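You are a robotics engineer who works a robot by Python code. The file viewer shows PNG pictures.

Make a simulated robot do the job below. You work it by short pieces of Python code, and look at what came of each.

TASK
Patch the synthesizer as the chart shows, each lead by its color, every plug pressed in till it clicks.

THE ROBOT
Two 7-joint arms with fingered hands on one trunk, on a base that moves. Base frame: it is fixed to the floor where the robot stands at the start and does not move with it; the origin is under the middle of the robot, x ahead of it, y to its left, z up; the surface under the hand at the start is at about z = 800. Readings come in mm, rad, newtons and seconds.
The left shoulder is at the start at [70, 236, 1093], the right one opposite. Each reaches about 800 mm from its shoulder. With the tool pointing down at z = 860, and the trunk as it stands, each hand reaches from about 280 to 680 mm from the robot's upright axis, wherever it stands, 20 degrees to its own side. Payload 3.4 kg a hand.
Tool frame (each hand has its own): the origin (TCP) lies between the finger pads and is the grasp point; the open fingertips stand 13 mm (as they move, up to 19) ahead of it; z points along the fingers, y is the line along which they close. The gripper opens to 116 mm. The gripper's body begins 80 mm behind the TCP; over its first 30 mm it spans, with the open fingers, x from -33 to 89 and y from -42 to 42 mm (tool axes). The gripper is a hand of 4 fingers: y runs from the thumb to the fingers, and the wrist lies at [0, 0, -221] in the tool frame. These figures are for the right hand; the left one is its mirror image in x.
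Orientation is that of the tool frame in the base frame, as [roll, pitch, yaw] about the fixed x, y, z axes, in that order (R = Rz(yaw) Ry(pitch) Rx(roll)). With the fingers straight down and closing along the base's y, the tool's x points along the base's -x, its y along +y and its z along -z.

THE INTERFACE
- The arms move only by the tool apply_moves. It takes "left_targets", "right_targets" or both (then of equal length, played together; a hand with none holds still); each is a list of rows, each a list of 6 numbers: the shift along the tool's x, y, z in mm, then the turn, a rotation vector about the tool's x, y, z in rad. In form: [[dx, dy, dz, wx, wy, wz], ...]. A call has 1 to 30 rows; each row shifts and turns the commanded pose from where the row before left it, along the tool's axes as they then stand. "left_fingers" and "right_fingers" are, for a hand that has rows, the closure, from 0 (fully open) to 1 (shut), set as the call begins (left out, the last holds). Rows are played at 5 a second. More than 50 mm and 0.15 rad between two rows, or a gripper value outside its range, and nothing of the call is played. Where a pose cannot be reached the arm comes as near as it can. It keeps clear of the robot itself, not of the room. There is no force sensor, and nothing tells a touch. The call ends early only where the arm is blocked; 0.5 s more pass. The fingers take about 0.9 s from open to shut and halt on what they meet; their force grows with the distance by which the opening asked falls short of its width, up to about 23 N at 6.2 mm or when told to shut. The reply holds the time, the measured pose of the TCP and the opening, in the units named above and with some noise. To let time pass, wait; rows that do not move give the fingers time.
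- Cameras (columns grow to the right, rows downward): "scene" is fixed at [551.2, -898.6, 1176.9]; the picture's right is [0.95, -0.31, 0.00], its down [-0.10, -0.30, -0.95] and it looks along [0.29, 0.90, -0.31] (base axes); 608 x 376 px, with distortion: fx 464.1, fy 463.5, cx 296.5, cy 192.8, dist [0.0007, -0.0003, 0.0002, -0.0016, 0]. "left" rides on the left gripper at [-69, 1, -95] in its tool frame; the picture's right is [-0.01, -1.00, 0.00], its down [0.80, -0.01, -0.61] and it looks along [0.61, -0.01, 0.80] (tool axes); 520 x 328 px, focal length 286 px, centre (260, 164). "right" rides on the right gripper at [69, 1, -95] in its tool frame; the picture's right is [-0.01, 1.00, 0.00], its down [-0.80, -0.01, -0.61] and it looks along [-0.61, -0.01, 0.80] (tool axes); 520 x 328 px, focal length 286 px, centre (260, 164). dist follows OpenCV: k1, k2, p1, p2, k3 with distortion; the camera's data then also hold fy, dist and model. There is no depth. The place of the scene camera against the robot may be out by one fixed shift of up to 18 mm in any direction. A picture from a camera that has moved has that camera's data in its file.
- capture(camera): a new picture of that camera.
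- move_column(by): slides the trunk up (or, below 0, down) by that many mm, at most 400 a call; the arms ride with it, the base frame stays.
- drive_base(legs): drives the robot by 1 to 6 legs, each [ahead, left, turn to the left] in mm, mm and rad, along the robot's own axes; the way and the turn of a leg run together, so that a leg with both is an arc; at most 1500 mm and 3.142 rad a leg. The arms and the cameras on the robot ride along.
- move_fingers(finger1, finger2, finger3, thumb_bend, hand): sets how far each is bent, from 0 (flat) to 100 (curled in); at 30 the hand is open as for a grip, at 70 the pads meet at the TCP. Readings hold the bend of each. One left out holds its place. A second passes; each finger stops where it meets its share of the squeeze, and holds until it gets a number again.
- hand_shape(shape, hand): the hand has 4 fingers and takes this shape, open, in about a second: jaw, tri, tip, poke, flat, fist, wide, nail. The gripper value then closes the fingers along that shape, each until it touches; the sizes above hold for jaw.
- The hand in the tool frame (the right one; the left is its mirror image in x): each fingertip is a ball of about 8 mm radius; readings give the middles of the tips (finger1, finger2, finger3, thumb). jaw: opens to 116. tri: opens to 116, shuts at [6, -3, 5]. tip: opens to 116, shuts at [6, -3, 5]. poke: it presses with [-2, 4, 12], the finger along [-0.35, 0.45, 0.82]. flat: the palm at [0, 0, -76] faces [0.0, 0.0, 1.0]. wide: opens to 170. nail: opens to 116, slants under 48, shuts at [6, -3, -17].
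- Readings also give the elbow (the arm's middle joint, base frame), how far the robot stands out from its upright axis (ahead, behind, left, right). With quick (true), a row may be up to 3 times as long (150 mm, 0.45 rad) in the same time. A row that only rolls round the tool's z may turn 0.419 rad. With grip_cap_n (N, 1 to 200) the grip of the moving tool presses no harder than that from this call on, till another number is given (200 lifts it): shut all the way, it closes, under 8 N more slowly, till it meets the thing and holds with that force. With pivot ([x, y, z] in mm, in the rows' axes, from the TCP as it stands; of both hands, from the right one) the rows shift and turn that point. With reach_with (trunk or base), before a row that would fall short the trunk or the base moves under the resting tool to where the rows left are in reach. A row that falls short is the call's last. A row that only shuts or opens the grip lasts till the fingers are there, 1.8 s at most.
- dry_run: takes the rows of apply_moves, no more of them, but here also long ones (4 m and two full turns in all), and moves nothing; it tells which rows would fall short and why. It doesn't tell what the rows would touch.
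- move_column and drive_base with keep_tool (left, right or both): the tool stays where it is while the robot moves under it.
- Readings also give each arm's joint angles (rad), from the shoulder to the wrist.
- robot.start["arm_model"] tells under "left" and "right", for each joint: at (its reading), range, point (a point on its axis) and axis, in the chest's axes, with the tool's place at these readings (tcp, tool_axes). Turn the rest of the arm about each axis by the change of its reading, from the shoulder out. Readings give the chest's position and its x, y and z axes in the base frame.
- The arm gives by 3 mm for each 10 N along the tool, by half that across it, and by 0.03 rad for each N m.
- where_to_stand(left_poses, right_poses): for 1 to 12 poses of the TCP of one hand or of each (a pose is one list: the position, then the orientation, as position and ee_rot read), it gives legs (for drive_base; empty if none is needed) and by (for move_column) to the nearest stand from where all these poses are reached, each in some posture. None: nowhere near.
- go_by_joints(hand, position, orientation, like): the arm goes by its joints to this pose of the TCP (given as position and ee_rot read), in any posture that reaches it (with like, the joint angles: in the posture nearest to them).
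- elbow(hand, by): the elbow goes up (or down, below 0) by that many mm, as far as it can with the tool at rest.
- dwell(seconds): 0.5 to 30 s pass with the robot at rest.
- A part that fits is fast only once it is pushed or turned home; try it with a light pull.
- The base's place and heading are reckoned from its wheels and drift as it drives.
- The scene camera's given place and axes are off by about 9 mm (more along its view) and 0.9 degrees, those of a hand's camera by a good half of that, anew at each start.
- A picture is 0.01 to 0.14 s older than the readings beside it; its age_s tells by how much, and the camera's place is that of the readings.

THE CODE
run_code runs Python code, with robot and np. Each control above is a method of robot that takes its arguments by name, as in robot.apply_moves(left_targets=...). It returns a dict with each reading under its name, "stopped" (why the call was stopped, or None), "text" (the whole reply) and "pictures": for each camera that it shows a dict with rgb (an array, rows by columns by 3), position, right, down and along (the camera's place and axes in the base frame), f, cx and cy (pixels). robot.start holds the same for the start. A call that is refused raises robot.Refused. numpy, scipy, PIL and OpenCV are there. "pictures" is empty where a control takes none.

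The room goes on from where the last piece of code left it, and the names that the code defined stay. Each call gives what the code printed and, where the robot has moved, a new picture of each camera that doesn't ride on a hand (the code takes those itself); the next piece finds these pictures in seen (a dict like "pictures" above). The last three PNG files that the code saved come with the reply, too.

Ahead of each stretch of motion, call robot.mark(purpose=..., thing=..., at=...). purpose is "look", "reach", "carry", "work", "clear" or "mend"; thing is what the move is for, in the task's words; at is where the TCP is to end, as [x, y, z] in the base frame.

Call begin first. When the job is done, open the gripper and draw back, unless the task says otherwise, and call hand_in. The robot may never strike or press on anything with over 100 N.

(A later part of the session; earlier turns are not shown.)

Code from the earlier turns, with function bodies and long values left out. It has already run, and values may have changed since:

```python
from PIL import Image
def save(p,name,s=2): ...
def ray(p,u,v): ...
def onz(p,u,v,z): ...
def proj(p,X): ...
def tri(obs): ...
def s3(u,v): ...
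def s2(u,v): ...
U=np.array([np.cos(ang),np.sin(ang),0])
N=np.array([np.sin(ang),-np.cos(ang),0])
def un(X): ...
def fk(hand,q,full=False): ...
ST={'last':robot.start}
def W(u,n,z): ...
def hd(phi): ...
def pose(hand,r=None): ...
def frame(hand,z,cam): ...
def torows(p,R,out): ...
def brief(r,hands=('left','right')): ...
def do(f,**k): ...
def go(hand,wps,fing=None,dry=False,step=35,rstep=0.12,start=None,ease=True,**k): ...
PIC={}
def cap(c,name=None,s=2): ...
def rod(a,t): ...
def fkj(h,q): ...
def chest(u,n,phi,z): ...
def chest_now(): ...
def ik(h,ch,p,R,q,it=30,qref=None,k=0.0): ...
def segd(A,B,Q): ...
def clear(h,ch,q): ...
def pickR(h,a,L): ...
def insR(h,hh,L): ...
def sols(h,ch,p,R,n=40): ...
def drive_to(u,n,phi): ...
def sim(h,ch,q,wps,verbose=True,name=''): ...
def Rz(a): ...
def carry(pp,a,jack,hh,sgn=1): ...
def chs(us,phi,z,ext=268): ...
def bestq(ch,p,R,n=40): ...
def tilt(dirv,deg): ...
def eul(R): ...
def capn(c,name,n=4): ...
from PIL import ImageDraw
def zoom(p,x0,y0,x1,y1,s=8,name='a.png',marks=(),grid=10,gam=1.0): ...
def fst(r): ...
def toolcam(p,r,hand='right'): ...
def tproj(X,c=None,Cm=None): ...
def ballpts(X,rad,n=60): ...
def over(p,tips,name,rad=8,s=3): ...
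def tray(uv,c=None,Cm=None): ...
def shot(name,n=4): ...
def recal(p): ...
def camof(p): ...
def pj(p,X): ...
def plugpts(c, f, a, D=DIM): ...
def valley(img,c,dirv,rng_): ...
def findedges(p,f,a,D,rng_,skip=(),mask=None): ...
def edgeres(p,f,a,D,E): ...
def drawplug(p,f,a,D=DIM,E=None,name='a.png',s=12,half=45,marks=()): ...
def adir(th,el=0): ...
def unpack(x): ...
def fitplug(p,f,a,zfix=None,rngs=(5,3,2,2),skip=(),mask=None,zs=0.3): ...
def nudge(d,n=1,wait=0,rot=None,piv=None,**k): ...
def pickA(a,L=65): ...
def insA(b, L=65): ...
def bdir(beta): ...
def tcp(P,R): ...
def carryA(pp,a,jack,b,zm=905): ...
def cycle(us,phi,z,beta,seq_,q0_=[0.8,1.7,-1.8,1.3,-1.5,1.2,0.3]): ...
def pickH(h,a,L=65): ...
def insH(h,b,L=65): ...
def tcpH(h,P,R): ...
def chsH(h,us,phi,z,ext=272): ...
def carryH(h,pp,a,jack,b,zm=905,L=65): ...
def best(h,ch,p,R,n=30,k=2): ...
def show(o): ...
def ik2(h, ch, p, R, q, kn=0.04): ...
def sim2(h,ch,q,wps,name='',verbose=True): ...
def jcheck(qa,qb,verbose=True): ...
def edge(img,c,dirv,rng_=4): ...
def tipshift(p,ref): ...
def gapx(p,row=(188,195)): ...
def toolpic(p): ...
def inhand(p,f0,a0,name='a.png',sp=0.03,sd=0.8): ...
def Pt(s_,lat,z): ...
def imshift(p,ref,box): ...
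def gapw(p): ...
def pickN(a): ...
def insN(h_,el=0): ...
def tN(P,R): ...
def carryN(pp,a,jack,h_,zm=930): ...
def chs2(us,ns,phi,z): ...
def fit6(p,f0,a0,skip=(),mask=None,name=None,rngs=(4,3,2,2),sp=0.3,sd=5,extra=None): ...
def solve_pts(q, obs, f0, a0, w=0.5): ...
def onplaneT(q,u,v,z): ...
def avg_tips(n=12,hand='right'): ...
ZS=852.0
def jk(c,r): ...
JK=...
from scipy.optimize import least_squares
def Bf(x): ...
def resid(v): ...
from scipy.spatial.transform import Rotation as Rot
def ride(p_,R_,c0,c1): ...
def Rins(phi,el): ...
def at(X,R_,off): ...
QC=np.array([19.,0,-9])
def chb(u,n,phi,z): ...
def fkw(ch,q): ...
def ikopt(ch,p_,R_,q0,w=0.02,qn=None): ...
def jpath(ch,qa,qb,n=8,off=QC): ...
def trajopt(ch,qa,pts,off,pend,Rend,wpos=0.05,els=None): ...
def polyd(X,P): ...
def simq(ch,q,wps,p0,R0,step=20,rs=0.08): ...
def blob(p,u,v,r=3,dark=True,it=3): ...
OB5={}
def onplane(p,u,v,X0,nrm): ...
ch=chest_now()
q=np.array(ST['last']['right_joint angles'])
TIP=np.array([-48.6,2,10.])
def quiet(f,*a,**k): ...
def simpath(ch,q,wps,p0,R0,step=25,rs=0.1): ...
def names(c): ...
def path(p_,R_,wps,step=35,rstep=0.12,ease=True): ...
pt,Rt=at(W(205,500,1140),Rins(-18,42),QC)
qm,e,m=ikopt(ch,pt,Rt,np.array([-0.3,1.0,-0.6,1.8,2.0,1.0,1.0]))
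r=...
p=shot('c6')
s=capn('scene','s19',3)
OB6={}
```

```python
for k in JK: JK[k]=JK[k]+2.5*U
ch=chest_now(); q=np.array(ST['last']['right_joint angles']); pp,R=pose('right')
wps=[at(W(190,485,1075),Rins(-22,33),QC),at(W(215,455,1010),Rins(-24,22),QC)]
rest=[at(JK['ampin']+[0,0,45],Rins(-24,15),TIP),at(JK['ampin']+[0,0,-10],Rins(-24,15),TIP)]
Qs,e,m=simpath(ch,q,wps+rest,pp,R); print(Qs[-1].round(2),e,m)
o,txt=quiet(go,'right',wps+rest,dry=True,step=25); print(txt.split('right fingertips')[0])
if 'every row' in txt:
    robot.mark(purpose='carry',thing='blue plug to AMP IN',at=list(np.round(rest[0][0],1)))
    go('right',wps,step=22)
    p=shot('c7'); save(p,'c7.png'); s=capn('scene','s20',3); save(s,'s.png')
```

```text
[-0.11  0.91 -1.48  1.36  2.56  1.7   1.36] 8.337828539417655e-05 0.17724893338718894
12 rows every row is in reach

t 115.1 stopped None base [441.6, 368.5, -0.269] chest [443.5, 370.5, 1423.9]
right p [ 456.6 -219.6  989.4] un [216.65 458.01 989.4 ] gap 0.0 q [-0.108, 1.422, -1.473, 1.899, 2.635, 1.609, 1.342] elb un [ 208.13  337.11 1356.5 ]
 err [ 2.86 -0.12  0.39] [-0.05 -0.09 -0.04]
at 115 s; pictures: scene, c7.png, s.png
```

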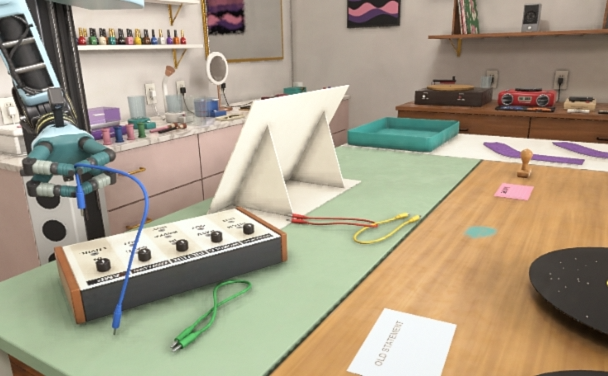

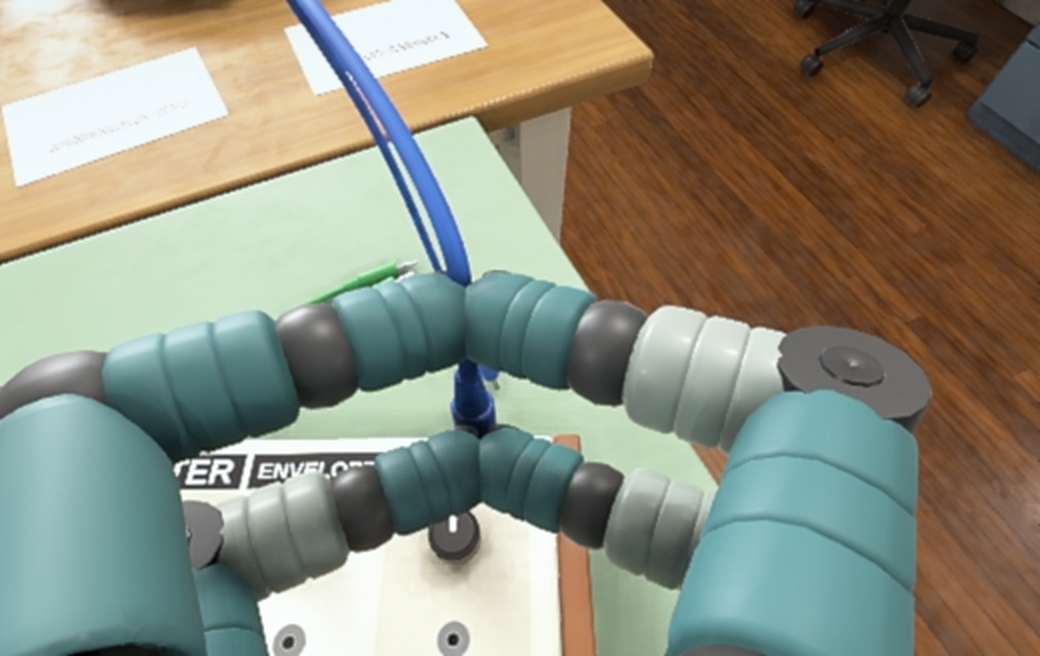

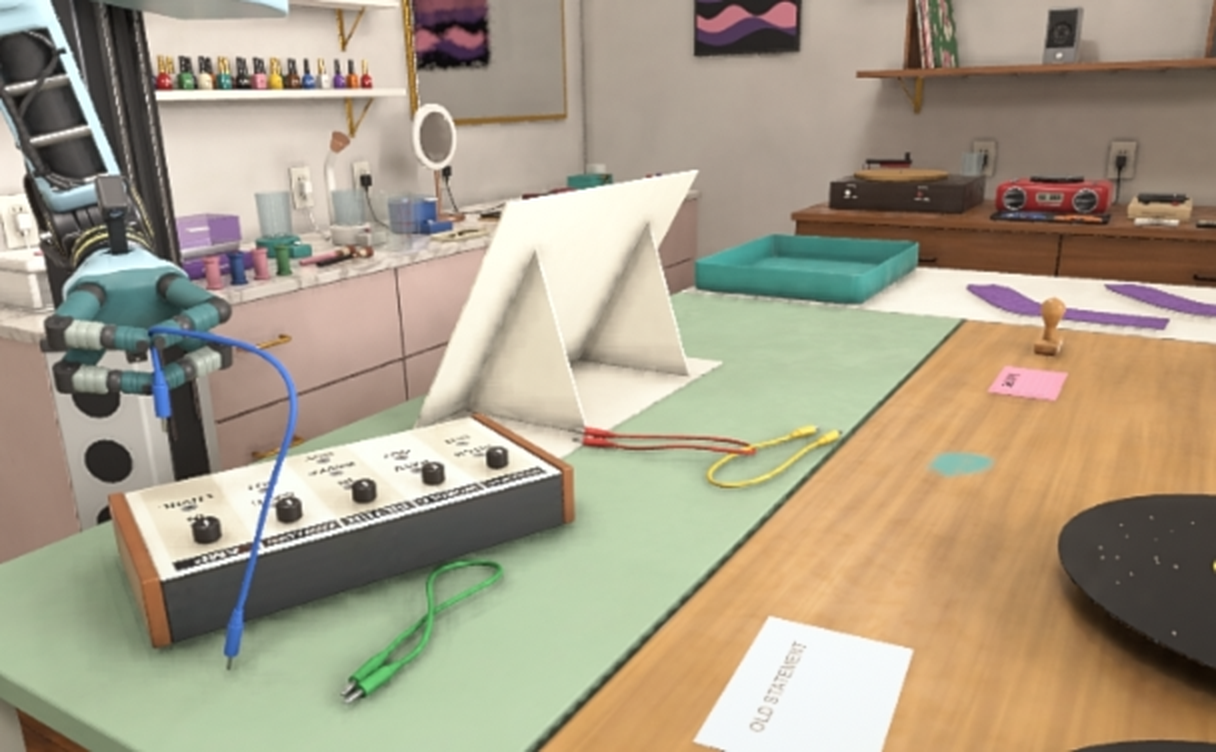

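```python
p=shot('c7')
OB7={}
for k,uv in {'ampin':(226.5,319.5),'gate':(144,320.5)}.items():
    OB7[k]=blob(p,*uv,r=4.0); X=onz(p,*OB7[k],ZS); print(k,OB7[k].round(2),un(X).round(1),un(X-JK[k]).round(1))
for nm,ob in (('c5',OB5),('c6',OB6)):
    o=tri([(PIC[nm],*ob['ampin']),(p,*OB7['ampin'])]); print(nm,un(o[0]).round(1),o[1])
def sbs(names,x0,y0,x1,y1,s=10,name='a.png',gam=0.7):
    ims=[]
    for n_ in names:
        a_=(PIC[n_] if isinstance(n_,str) else n_)['rgb'][y0:y1,x0:x1].astype(float)
        a_=(255*(a_/255)**gam).astype(np.uint8)
        im=Image.fromarray(a_).resize(((x1-x0)*s,(y1-y0)*s),Image.BICUBIC); d=ImageDraw.Draw(im)
        for xx in range((x0//10+1)*10,x1,10): d.line([((xx-x0+.5)*s,0),((xx-x0+.5)*s,8)],fill='red'); d.text(((xx-x0+.5)*s+2,8),str(xx),fill='red')
        for yy in range((y0//10+1)*10,y1,10): d.line([(0,(yy-y0+.5)*s),(8,(yy-y0+.5)*s)],fill='red'); d.text((10,(yy-y0+.5)*s-4),str(yy),fill='red')
        ims.append(np.array(im))
    Image.fromarray(np.hstack(ims)).save(name)
sbs(['c5','c7'],220,170,262,230,s=14,gam=0.55)
s=capn('scene','s20',8); zoom(s,55,150,110,225,s=14,name='b.png',grid=5)
pp,R=p['t'],p['R']
for t in ([19,0,-8],[-19,0,-8],TIP): print(pj(s,pp+R@np.array(t,float)).round(1))
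```

```text
ampin [226.04 319.45] [252.4 416.4 852. ] [4.4 2.6 0. ]
gate [143.71 320.87] [308.5 441.2 852. ] [4.4 1.5 0. ]
c5 [249.8 416.9 860.5] [array([-1.4, -0.8]), array([ 2. , -2.8])]
c6 [250.5 415.3 866.3] [array([-0.6,  0.1]), array([ 1. , -0.3])]
zoom b.png px = 55-0.5+X/14, 150-0.5+Y/14
[ 76.8 167.1]
[ 78.8 188.8]
[ 81.5 212.7]
at 115 s; pictures: a.png, b.png
```

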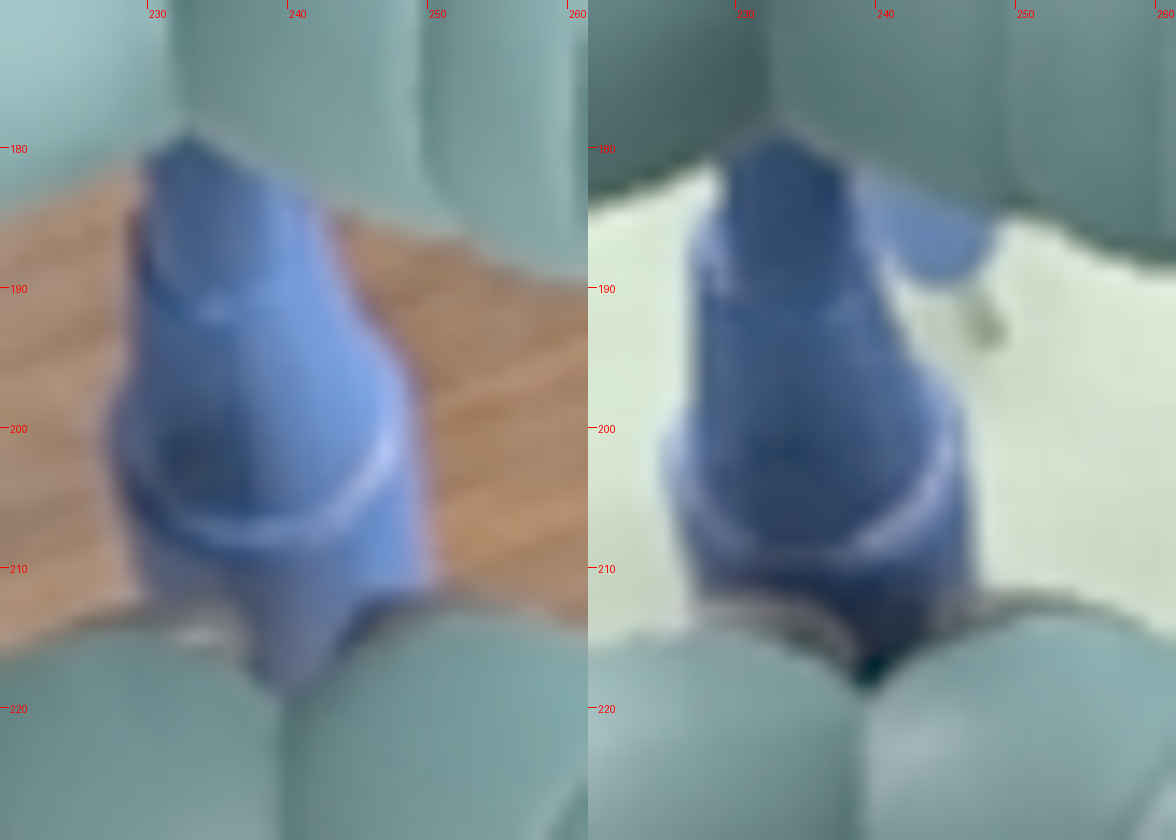

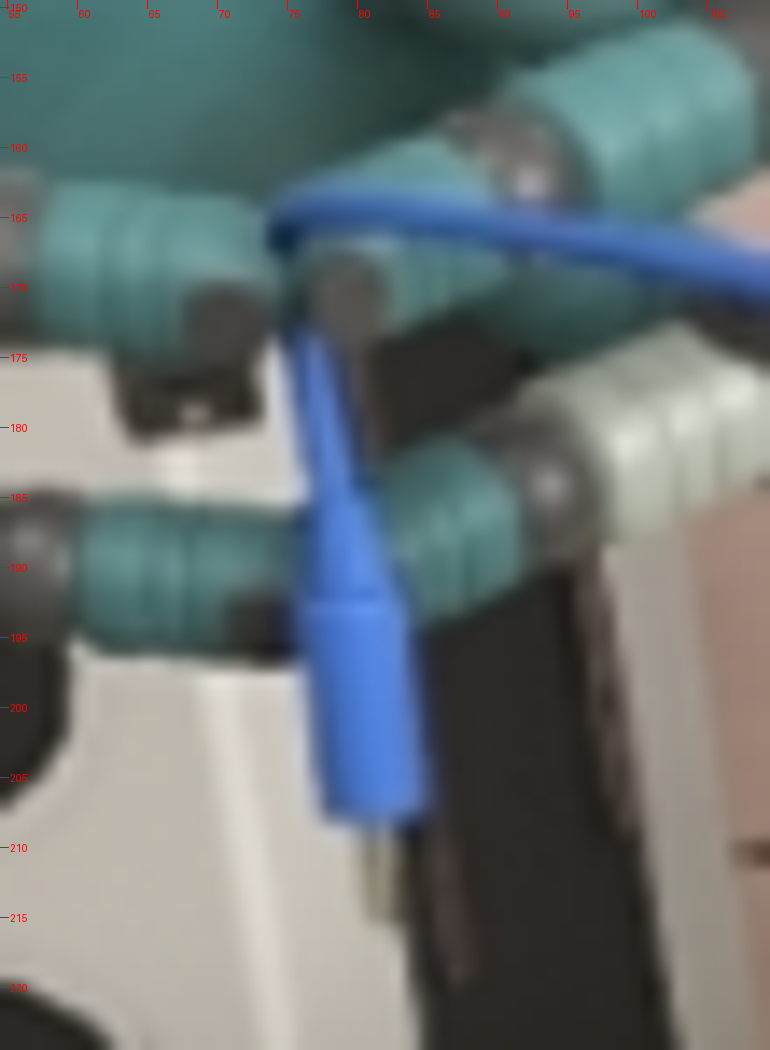

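```python
zoom(PIC['s18'],105,18,180,52,s=14,name='a.png',grid=5)
def axis_(pi,ya): return np.array([-np.cos(pi)*np.cos(ya),np.sin(ya),np.sin(pi)*np.cos(ya)])
def fit_hold(ph,ps,hand_obs,scene_obs,nails,prior=None):
    t_,R_=ph['t'],ph['R']; B_=lambda x:t_+R_@np.asarray(x,float)
    def f(v):
        sh=v[:3]; a_=axis_(v[3],v[4]); off_=v[5:7]; e=[]
        for L_,uv,sd in hand_obs: e+=list((pj(ph,B_(sh+L_*a_))-uv)/sd)
        for L_,uv,sd in scene_obs: e+=list((pj(ps,B_(sh+L_*a_))+off_-uv)/sd)
        for X_,uv,sd in nails: e+=list((pj(ps,B_(X_))+off_-uv)/sd)
        if prior is not None: e+=list(prior(sh,a_))
        return np.array(e)
    o=least_squares(f,[-12,0,-2,0.3,0,0,0]); v=o.x; a_=axis_(v[3],v[4]); C_=np.linalg.inv(o.jac.T@o.jac)
    print('res',o.fun.round(1)); print('sh',v[:3].round(1),'pitch %.1f yaw %.1f'%(np.degrees(v[3]),np.degrees(v[4])),'off',v[5:].round(1),'sd',np.sqrt(np.diag(C_)).round(2))
    print('tip',(v[:3]+38*a_).round(1),'at P',(v[:3]+a_*(-19-v[0])/a_[0]).round(1))
    return v[:3],a_
sh5,a5=fit_hold(PIC['c5'],PIC['s18'],[(-11.3,(235.2,186.0),0.5),(0,(238.0,199.6),0.4)],[(24,(122.3,42.3),0.5),(38,(110.0,46.3),0.5),(0,(141.3,36.8),0.8)],[((-19,0,-8.3),(135,31.5),0.7),((19,0,-8.3),(165.7,31.8),0.7)])
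```

```text
zoom a.png px = 105-0.5+X/14, 18-0.5+Y/14
res [-0.   0.7  0.1 -1.2 -1.4 -0.1  0.8 -0.5 -1.2 -1.1  0.4  0.9  1.4  0.8]
sh [-13.3  -0.6  -4. ] pitch 17.8 yaw 2.2 off [-0.4 -1.8] sd [0.54 0.18 0.54 0.02 0.02 0.44 0.44]
tip [-49.5   0.8   7.6] at P [-19.   -0.4  -2.2]
at 115 s; pictures: a.png
```

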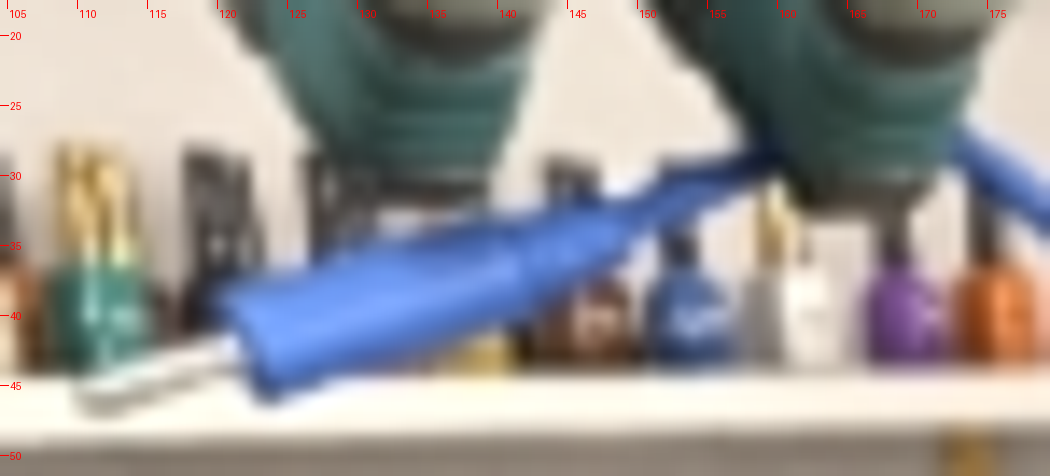

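```python
ZS=855.0
JA=onz(PIC['c7'],*OB7['ampin'],ZS); print(un(JA))
d_=JA-JK['ampin']
for k in JK: JK[k]=JK[k]+d_
TIP=np.array([-50.,-0.5,5.5])
w3=at(JK['ampin']+[0,0,30],Rins(-24,15),TIP)
robot.mark(purpose='carry',thing='blue plug to AMP IN',at=list(np.round(w3[0],1)))
go('right',[w3],step=20)
p=shot('c8'); save(p,'c8.png'); s=capn('scene','s21',4)
```

```text
[252.15 416.2  855.  ]
t 117.4 stopped None base [441.6, 368.5, -0.269] chest [444.5, 370.6, 1423.9]
right p [ 457.6 -171.5  933.6] un [247.69 421.26 933.6 ] gap 0.0 q [-0.127, 1.07, -1.47, 1.595, 2.56, 1.77, 1.319] elb un [ 234.24  302.01 1268.9 ]
 err [-1.77  0.77 -1.12] [-0.12  0.01  0.09]
at 117 s; pictures: scene, c8.png
```

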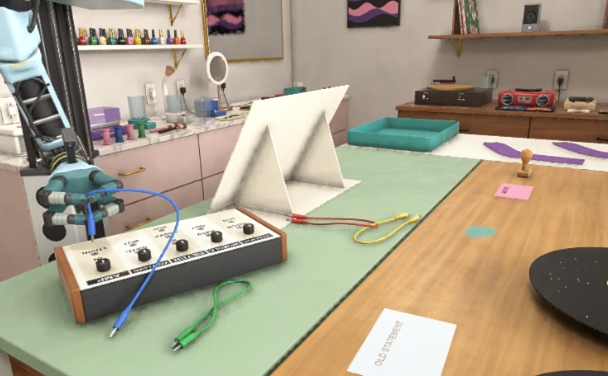

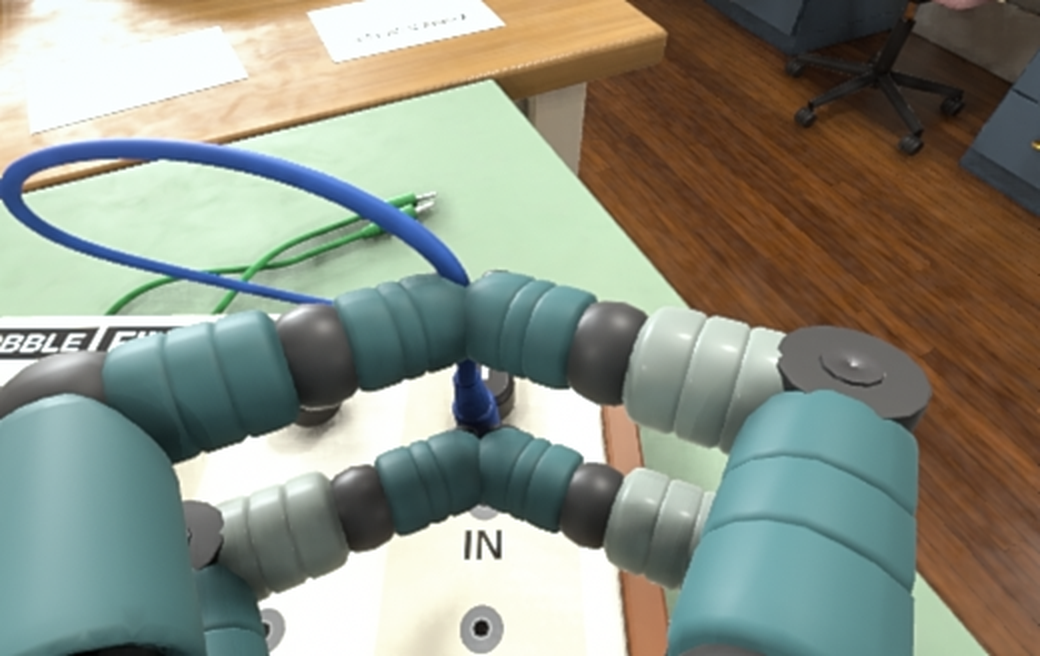

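```python
r=do(robot.move_fingers,hand='right',finger2=58,finger3=58)
print(r['t'],r['right_fingertips'],r['right_bend'])
p=shot('c9'); save(p,'c9.png'); s=capn('scene','s22',6)
zoom(p,205,170,285,275,s=10,name='a.png',grid=10,gam=0.7)
zoom(s,65,180,125,275,s=11,name='b.png',grid=5)
```

```text
118.8 [[19.1, 6.1, -18.2], [-18.3, 12.6, -6.4], [-18.3, -11.6, -6.9], [18.9, -5.8, -18.3]] [77.0, 70.0, 71.0, 56.0]
zoom a.png px = 205-0.5+X/10, 170-0.5+Y/10
zoom b.png px = 65-0.5+X/11, 180-0.5+Y/11
at 119 s; pictures: scene, c9.png, a.png, b.png
```

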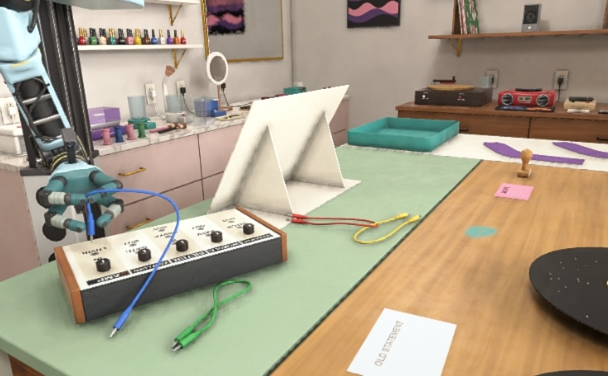

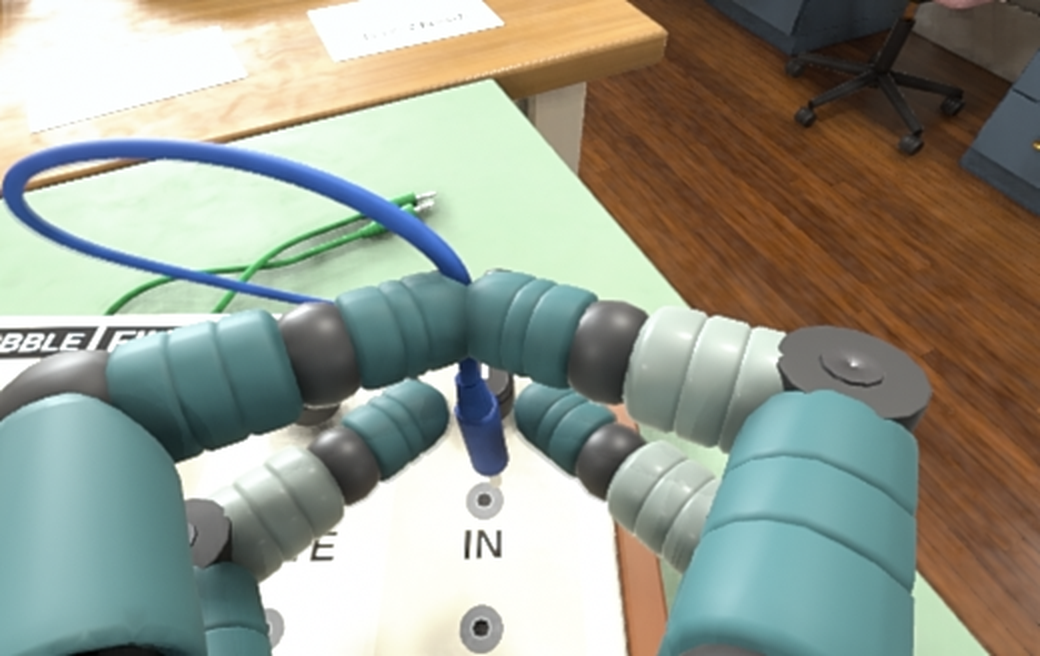

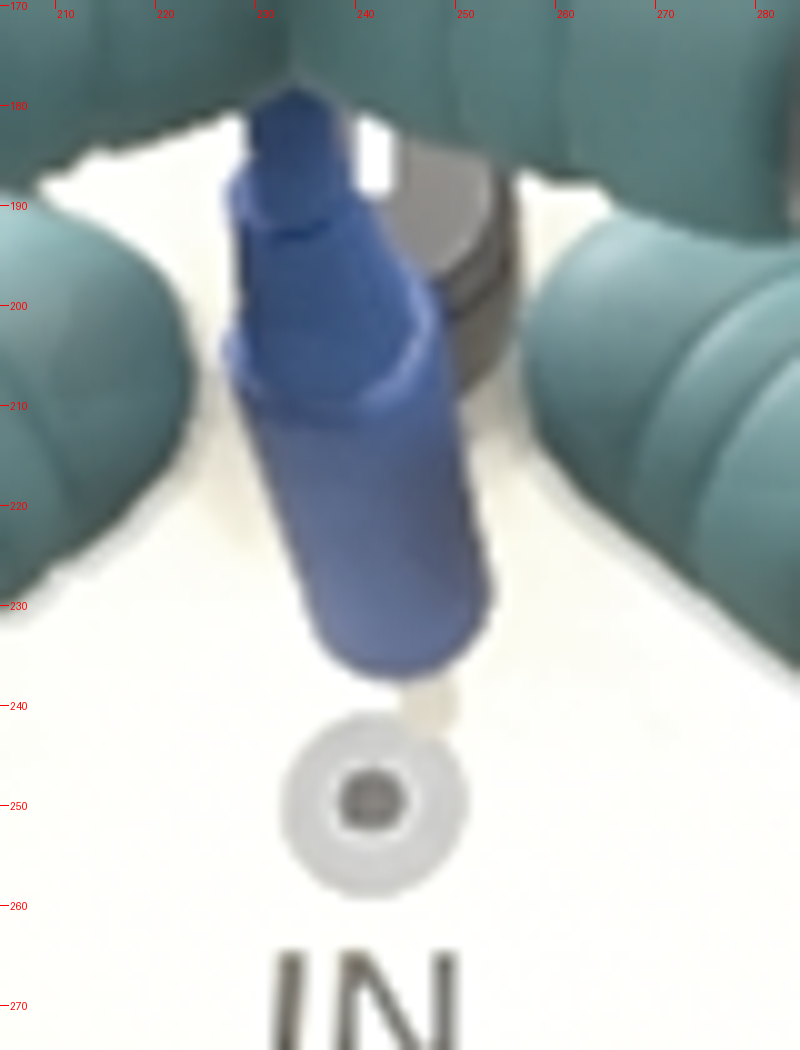

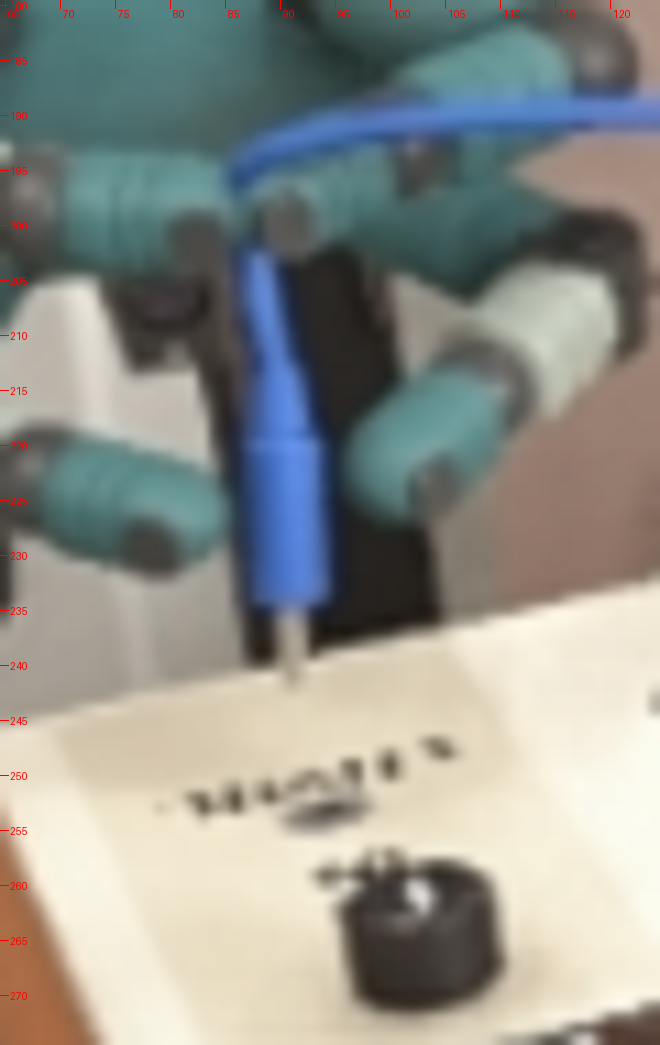

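```python
p=shot('c9'); save(p,'c9.png')
zoom(p,205,170,285,275,s=10,name='a.png',grid=10,gam=1.0)
q_=toolpic(p)
for X_ in ([-19,12.6,-6.4],[-19,25,5],[-19,15,-2]): print(X_,pj(q_,np.array(X_,float)).round(1))
```

```text
zoom a.png px = 205-0.5+X/10, 170-0.5+Y/10
[-19, 12.6, -6.4] [268.  211.7]
[-19, 25, 5] [293.2 193.6]
[-19, 15, -2] [273.  204.5]
at 119 s; pictures: c9.png, a.png
```

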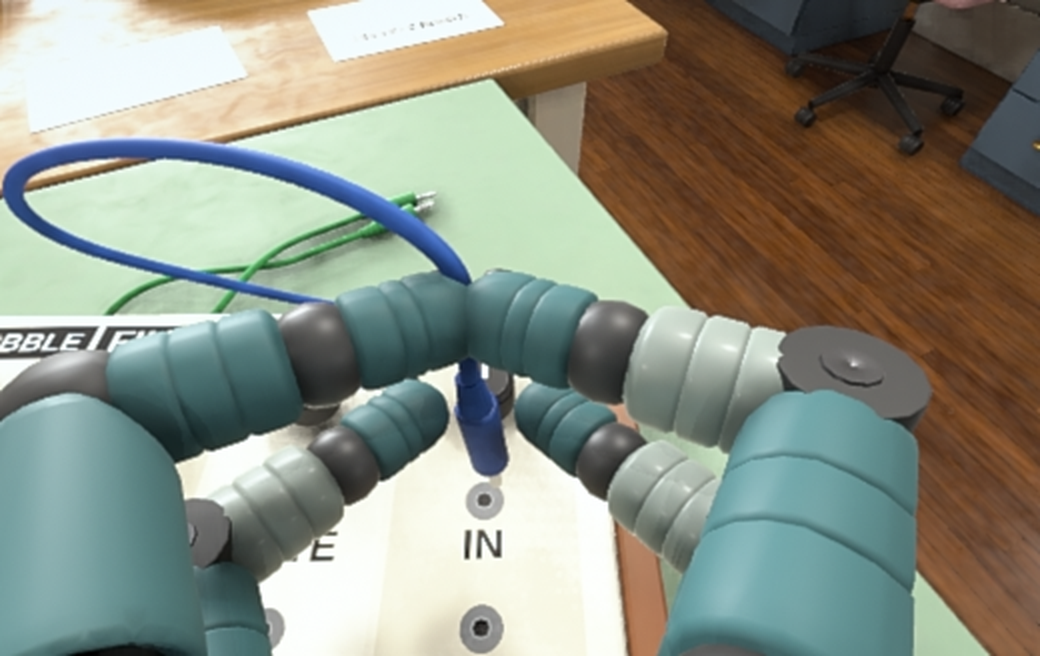

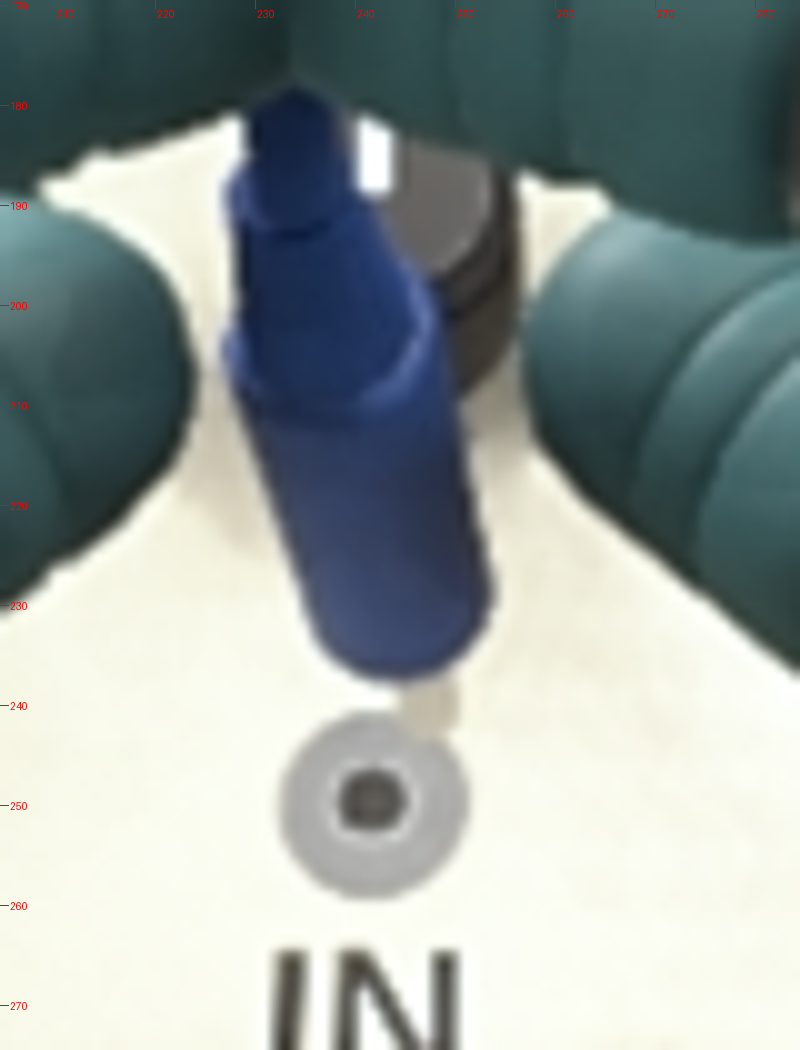

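```python
o=inhand(p,np.array([-37.,2,2]),axis_(np.radians(15),np.radians(7)),name='a.png')
print(o)
for k,uv in {'ampin':(241.6,249.5),'level':(240.5,314)}.items():
    b_=blob(p,*uv,r=5.0); X=onz(p,*b_,ZS); print(k,b_.round(2),un(X).round(1),un(X-JK[k]).round(1))
```

```text
inhand x [ 6.   -1.82  0.14] [-0.68  7.73] f [-42.79   0.91   3.41] a [-0.99  0.11  0.13] tip px [248.33 242.67]
(array([-42.79,   0.91,   3.41]), array([-0.99,  0.11,  0.13]))
ampin [241.64 249.57] [251.7 417.4 855. ] [-0.4  1.2  0. ]
level [239.9  313.43] [266.3 384.3 855. ] [-1.5  2.1  0. ]
at 119 s; pictures: a.png
```

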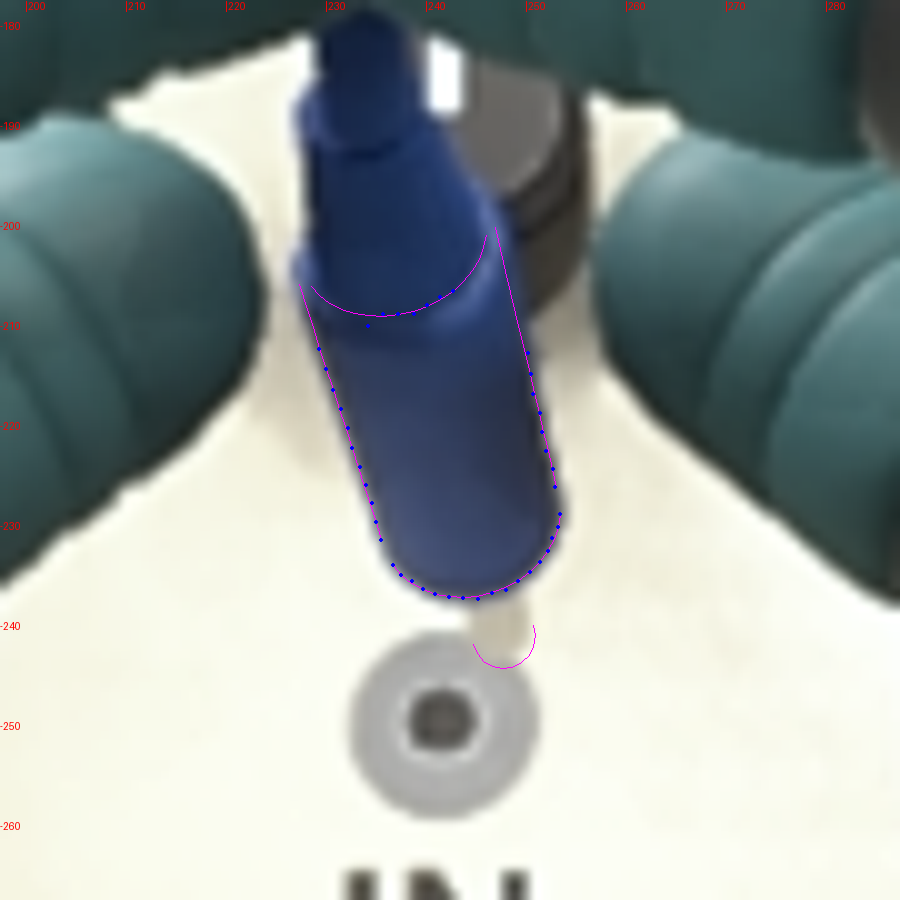

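```python
sh9,a9=fit_hold(PIC['c9'],PIC['s22'],[(-11.3,(234,187.3),0.6),(0,(237.5,202.4),0.4),(24,(244.2,229.0),0.4),(36.25,(247.3,240.3),0.4)],
   [(0,(90.3,219.2),0.7),(24,(91,233.7),0.5),(38,(91.2,241.8),0.5)],[((19,5.6,-8.5),(82.3,201.3),0.7),((19,-5.6,-8.5),(90.5,199.7),0.7)])
tipT=sh9+38*a9; tipW=p['t']+p['R']@tipT
print(un(tipW).round(1),un(p['R']@a9).round(3))
s=PIC['s22']
print(pj(s,JK['level']),pj(s,JK['ampin']))
```

```text
res [-0.5 -0.3  0.2  0.2  0.2  0.2 -0.5 -0.2 -0.4  0.4 -0.7  0.  -0.4  0.1  1.2 -0.5  0.8 -0.1]
sh [-14.2  -0.8  -5.2] pitch 10.9 yaw 4.5 off [0.  5.9] sd [0.69 0.14 0.7  0.01 0.01 0.29 0.48]
tip [-51.4   2.2   2. ] at P [-19.   -0.4  -4.3]
[249.9 409.7 883.2] [-0.04 -0.1  -0.99]
[ 92.93 244.31] [ 97.23 252.67]
at 119 s; pictures: none, as the robot has not moved
```

```python
def fit_hold2(ph,ps,hand_obs,scene_obs,nails,sc=1.045,x0=None):
    t_,R_=ph['t'],ph['R']; B_=lambda x:t_+R_@np.asarray(x,float)
    c_=pj(ps,t_)
    pS=lambda X_:c_+(pj(ps,B_(X_))-c_)*sc
    def f(v):
        sh=v[:3]; a_=axis_(v[3],v[4]); off_=v[5:7]; e=[]
        for L_,uv,sd in hand_obs: e+=list((pj(ph,B_(sh+L_*a_))-uv)/sd)
        for L_,uv,sd in scene_obs: e+=list((pS(sh+L_*a_)+off_-uv)/sd)
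        for X_,uv,sd in nails: e+=list((pS(X_)+off_-uv)/sd)
        return np.array(e)
    o=least_squares(f,[-12,0,-2,0.3,0,0,0] if x0 is None else x0); v=o.x; a_=axis_(v[3],v[4]); C_=np.linalg.inv(o.jac.T@o.jac)
    print('res',o.fun.round(1)); print('sh',v[:3].round(1),'pitch %.1f yaw %.1f'%(np.degrees(v[3]),np.degrees(v[4])),'off',v[5:].round(1),'sd',np.sqrt(np.diag(C_)).round(2))
    print('tip',(v[:3]+38*a_).round(1),'at P',(v[:3]+a_*(-19-v[0])/a_[0]).round(1))
    return v[:3],a_
sh9,a9=fit_hold2(PIC['c9'],PIC['s22'],[(-11.3,(234,187.3),0.6),(0,(237.5,202.4),0.4),(24,(244.2,229.0),0.4),(36.25,(247.3,240.3),0.4)],
   [(0,(90.3,219.2),0.7),(24,(91,233.7),0.5),(38,(91.2,241.8),0.5)],[((19,5.6,-8.5),(82.3,201.3),0.7),((19,-5.6,-8.5),(90.5,199.7),0.7)])
tipT=sh9+38*a9
ZS=854.0
JA=onz(p,241.64,249.57,ZS); print(un(JA))
def upright(R_,aT,fr=1.0):
    aw=R_@aT; ax=np.cross(aw,[0,0,-1.]); ang=np.arcsin(np.linalg.norm(ax))
    return Rot.from_rotvec(ax/max(np.linalg.norm(ax),1e-9)*ang*fr).as_matrix()@R_
Rn=upright(p['R'],a9,0.7); print('el',np.degrees(np.arcsin(-Rn[2,2])),'roll',np.degrees(np.arcsin(Rn[2,1])))
w=at(JA+[0,0,4],Rn,tipT)
robot.mark(purpose='carry',thing='blue plug to AMP IN',at=list(np.round(w[0],1)))
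go('right',[w],step=12,start=(p['t'],p['R']))
print(ST['last']['right_fingertips'])
p=shot('c10'); s=capn('scene','s23',6)
zoom(p,205,170,285,275,s=10,name='a.png',grid=10,gam=1.0)
zoom(s,65,190,125,280,s=11,name='b.png',grid=5)
```

```text
res [-0.5 -0.4  0.2  0.2  0.2  0.2 -0.6 -0.2 -0.7 -0.5 -0.8  0.  -0.4  0.9  1.1 -0.6  1.3 -0.2]
sh [-12.6  -0.6  -6.8] pitch 11.4 yaw 4.4 off [0.3 6.5] sd [0.66 0.14 0.67 0.01 0.01 0.29 0.48]
tip [-49.7   2.3   0.7] at P [-19.   -0.1  -5.5]
[251.61 417.78 854.  ]
el 12.443378315469054 roll -3.0359333402775763
t 120.6 stopped None base [441.6, 368.5, -0.269] chest [443.4, 369.7, 1419.9]
right p [ 459.9 -177.   906.4] un [246.02 426.98 906.4 ] gap 0.0 q [-0.166, 0.951, -1.393, 1.401, 2.498, 1.721, 1.377] elb un [ 244.86  285.4  1242.2 ]
 err [-0.88 -0.86 -0.35] [-0.06  0.1   0.01]
[[19.1, 6.1, -18.2], [-19.1, 26.7, 4.2], [-19.0, -27.2, 5.0], [18.9, -5.8, -18.3]]
zoom a.png px = 205-0.5+X/10, 170-0.5+Y/10
zoom b.png px = 65-0.5+X/11, 190-0.5+Y/11
at 121 s; pictures: scene, a.png, b.png
```

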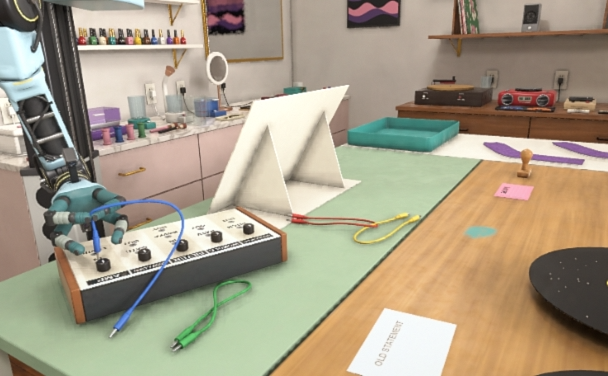

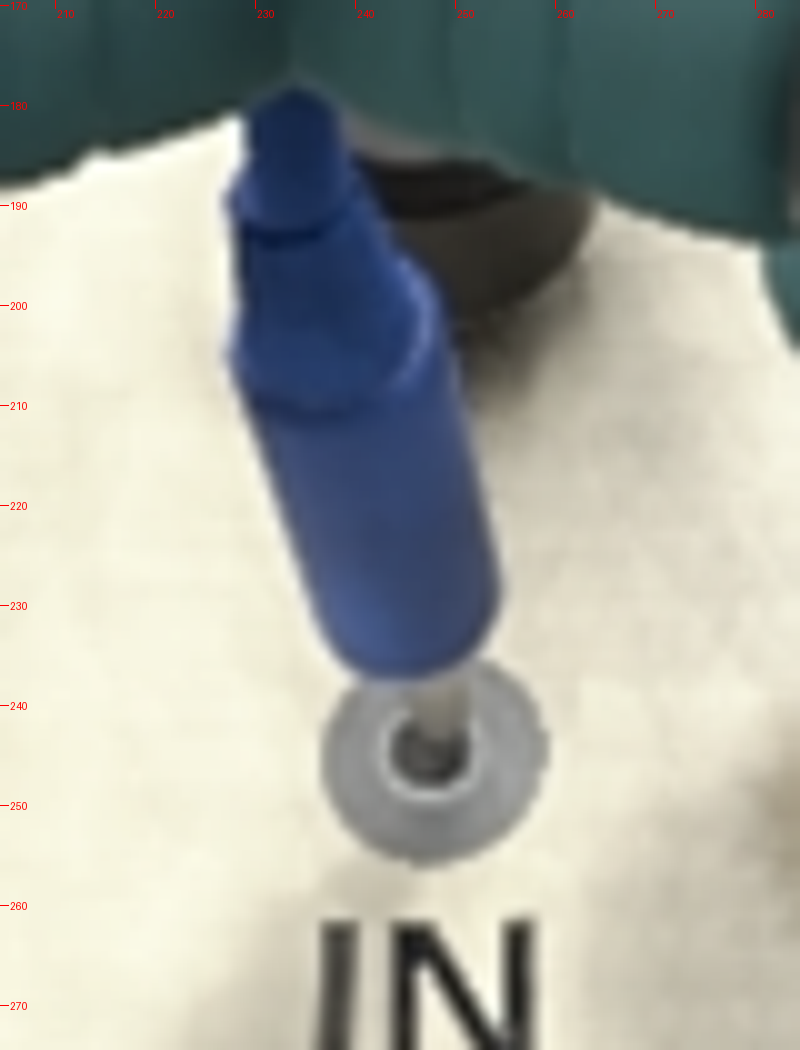

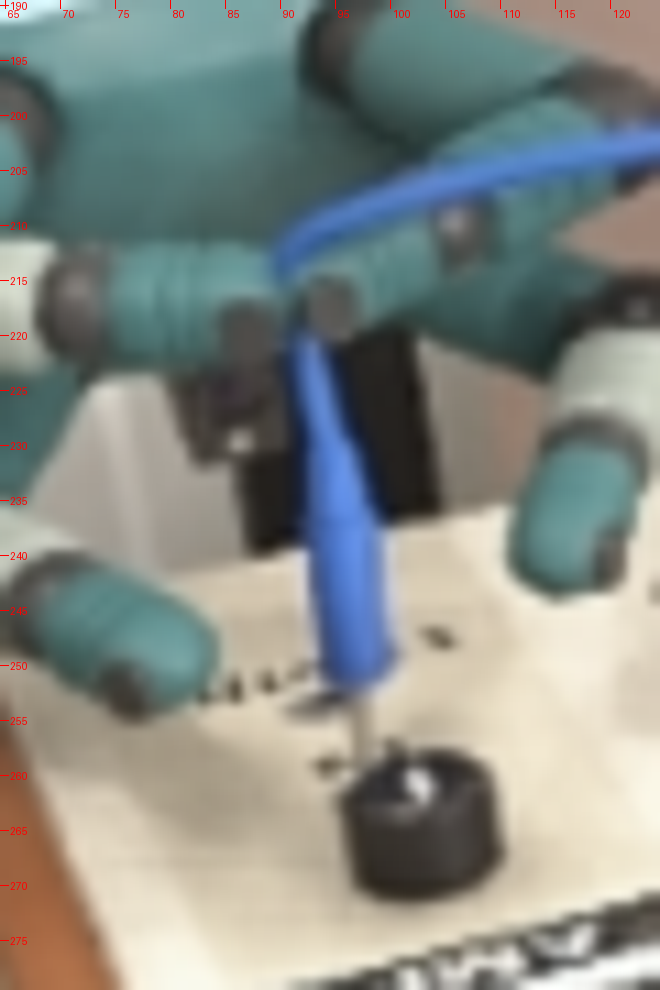

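```python
def discfit(p,u,v,r,n=48):
    from scipy.ndimage import map_coordinates
    g=p['rgb'].astype(float).mean(2); pts=[]
    for th in np.linspace(0,2*np.pi,n,endpoint=False):
        rr=np.arange(r*0.65,r*1.35,0.1); d=np.array([np.cos(th),np.sin(th)])
        pr=map_coordinates(g,[v+rr*d[1],u+rr*d[0]],order=1); lo,hi=pr[:8].mean(),pr[-8:].mean()
        col=map_coordinates(p['rgb'][:,:,2].astype(float)-p['rgb'][:,:,0],[v+rr*d[1],u+rr*d[0]],order=1)
        if hi-lo<25 or np.abs(col).max()>45: continue
        i=np.argmax(pr>(lo+hi)/2); pts.append([u+rr[i]*d[0],v+rr[i]*d[1]])
    return np.array(pts)
def disc3(p,u,v,r,z):
    pts=discfit(p,u,v,r); Xs=np.array([onz(p,a_,b_,z)[:2] for a_,b_ in pts])
    o=least_squares(lambda w:np.hypot(*(Xs-w[:2]).T)-w[2],np.r_[Xs.mean(0),6],loss='soft_l1',f_scale=0.1)
    return np.r_[o.x[:2],z],2*o.x[2],len(pts),np.std(o.fun)
for nm,u_,v_,r_ in (('c7',226,319.5,8),('c9',241.7,250,9.4),('c10',247.8,245.4,11),('j1',101.8,103,9.5),('j1',201.5,116,7.7)):
    X,D_,n_,sd_=disc3(PIC[nm],u_,v_,r_,ZS); print(nm,un(X).round(2),round(D_,2),n_,round(sd_,2),round(PIC[nm]['position'][2]-ZS))
def on_ray_at(p,uv,X):
    o_=np.array(p['position']); d=onz(p,*uv,o_[2]-100)-o_; d/=np.linalg.norm(d); return o_+d*np.dot(X-o_,d)
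JA,_,_,_=disc3(p,247.8,245.4,11,ZS)
tb=on_ray_at(p,(248.4,240.3),p['t']+p['R']@(sh9+36.25*a9)); print('tip ball - jack',un(tb-JA).round(2))
```

```text
c7 [252.02 416.28 854.  ] 12.12 37 0.04 241
c9 [251.52 417.54 854.  ] 12.21 42 0.06 177
c10 [250.62 417.16 854.  ] 12.32 39 0.08 146
j1 [412.02 487.72 854.  ] 12.4 45 0.11 145
j1 [356.69 462.16 854.  ] 12.35 48 0.12 145
tip ball - jack [-0.75 -0.18  5.37]
at 121 s; pictures: none, as the robot has not moved
```

```python
def rel(ds,hand='right',**k):
    # ds: list of world shifts (one per row), optional 2nd element world rotvec
    p_,R_=pose(hand); rows=[]
    for d in ds:
        if isinstance(d,tuple): dv,rv=d
        else: dv,rv=d,np.zeros(3)
        rows.append([float(x) for x in np.r_[R_.T@np.asarray(dv,float),R_.T@np.asarray(rv,float)]])
        R_=Rot.from_rotvec(rv).as_matrix()@R_
    r=do(robot.apply_moves,**{hand+'_targets':rows},**k)
    print('t',r['t'],r['stopped'],'un',un(np.array(r[hand+'_position'])).round(1),'tips',r[hand+'_fingertips'])
    return r
def view(nm,box=(205,170,285,275),sbox=None,sn=4):
    p=shot(nm); zoom(p,*box,s=int(min(900/(box[2]-box[0]),1000/(box[3]-box[1]))),name='a.png',grid=10)
    if sbox is not None:
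        s=capn('scene','s_'+nm,sn); zoom(s,*sbox,s=int(min(900/(sbox[2]-sbox[0]),900/(sbox[3]-sbox[1]))),name='b.png',grid=5)
    return p
Zv=np.array([0,0,1.])
robot.mark(purpose='work',thing='blue plug into AMP IN',at=list(np.round(p['t']-11*Zv,1)))
rel([0.75*U+0.2*N-2*Zv,-3*Zv,-3*Zv,-3*Zv])
p=view('c11',sbox=(65,190,125,280))
```

```text
t 121.7 None un [248.  426.8 897.7] tips [[19.1, 6.1, -18.2], [-19.1, 26.7, 4.2], [-19.0, -27.2, 5.0], [18.9, -5.8, -18.3]]
zoom a.png px = 205-0.5+X/9, 170-0.5+Y/9
zoom b.png px = 65-0.5+X/10, 190-0.5+Y/10
at 126 s; pictures: scene, a.png, b.png
```

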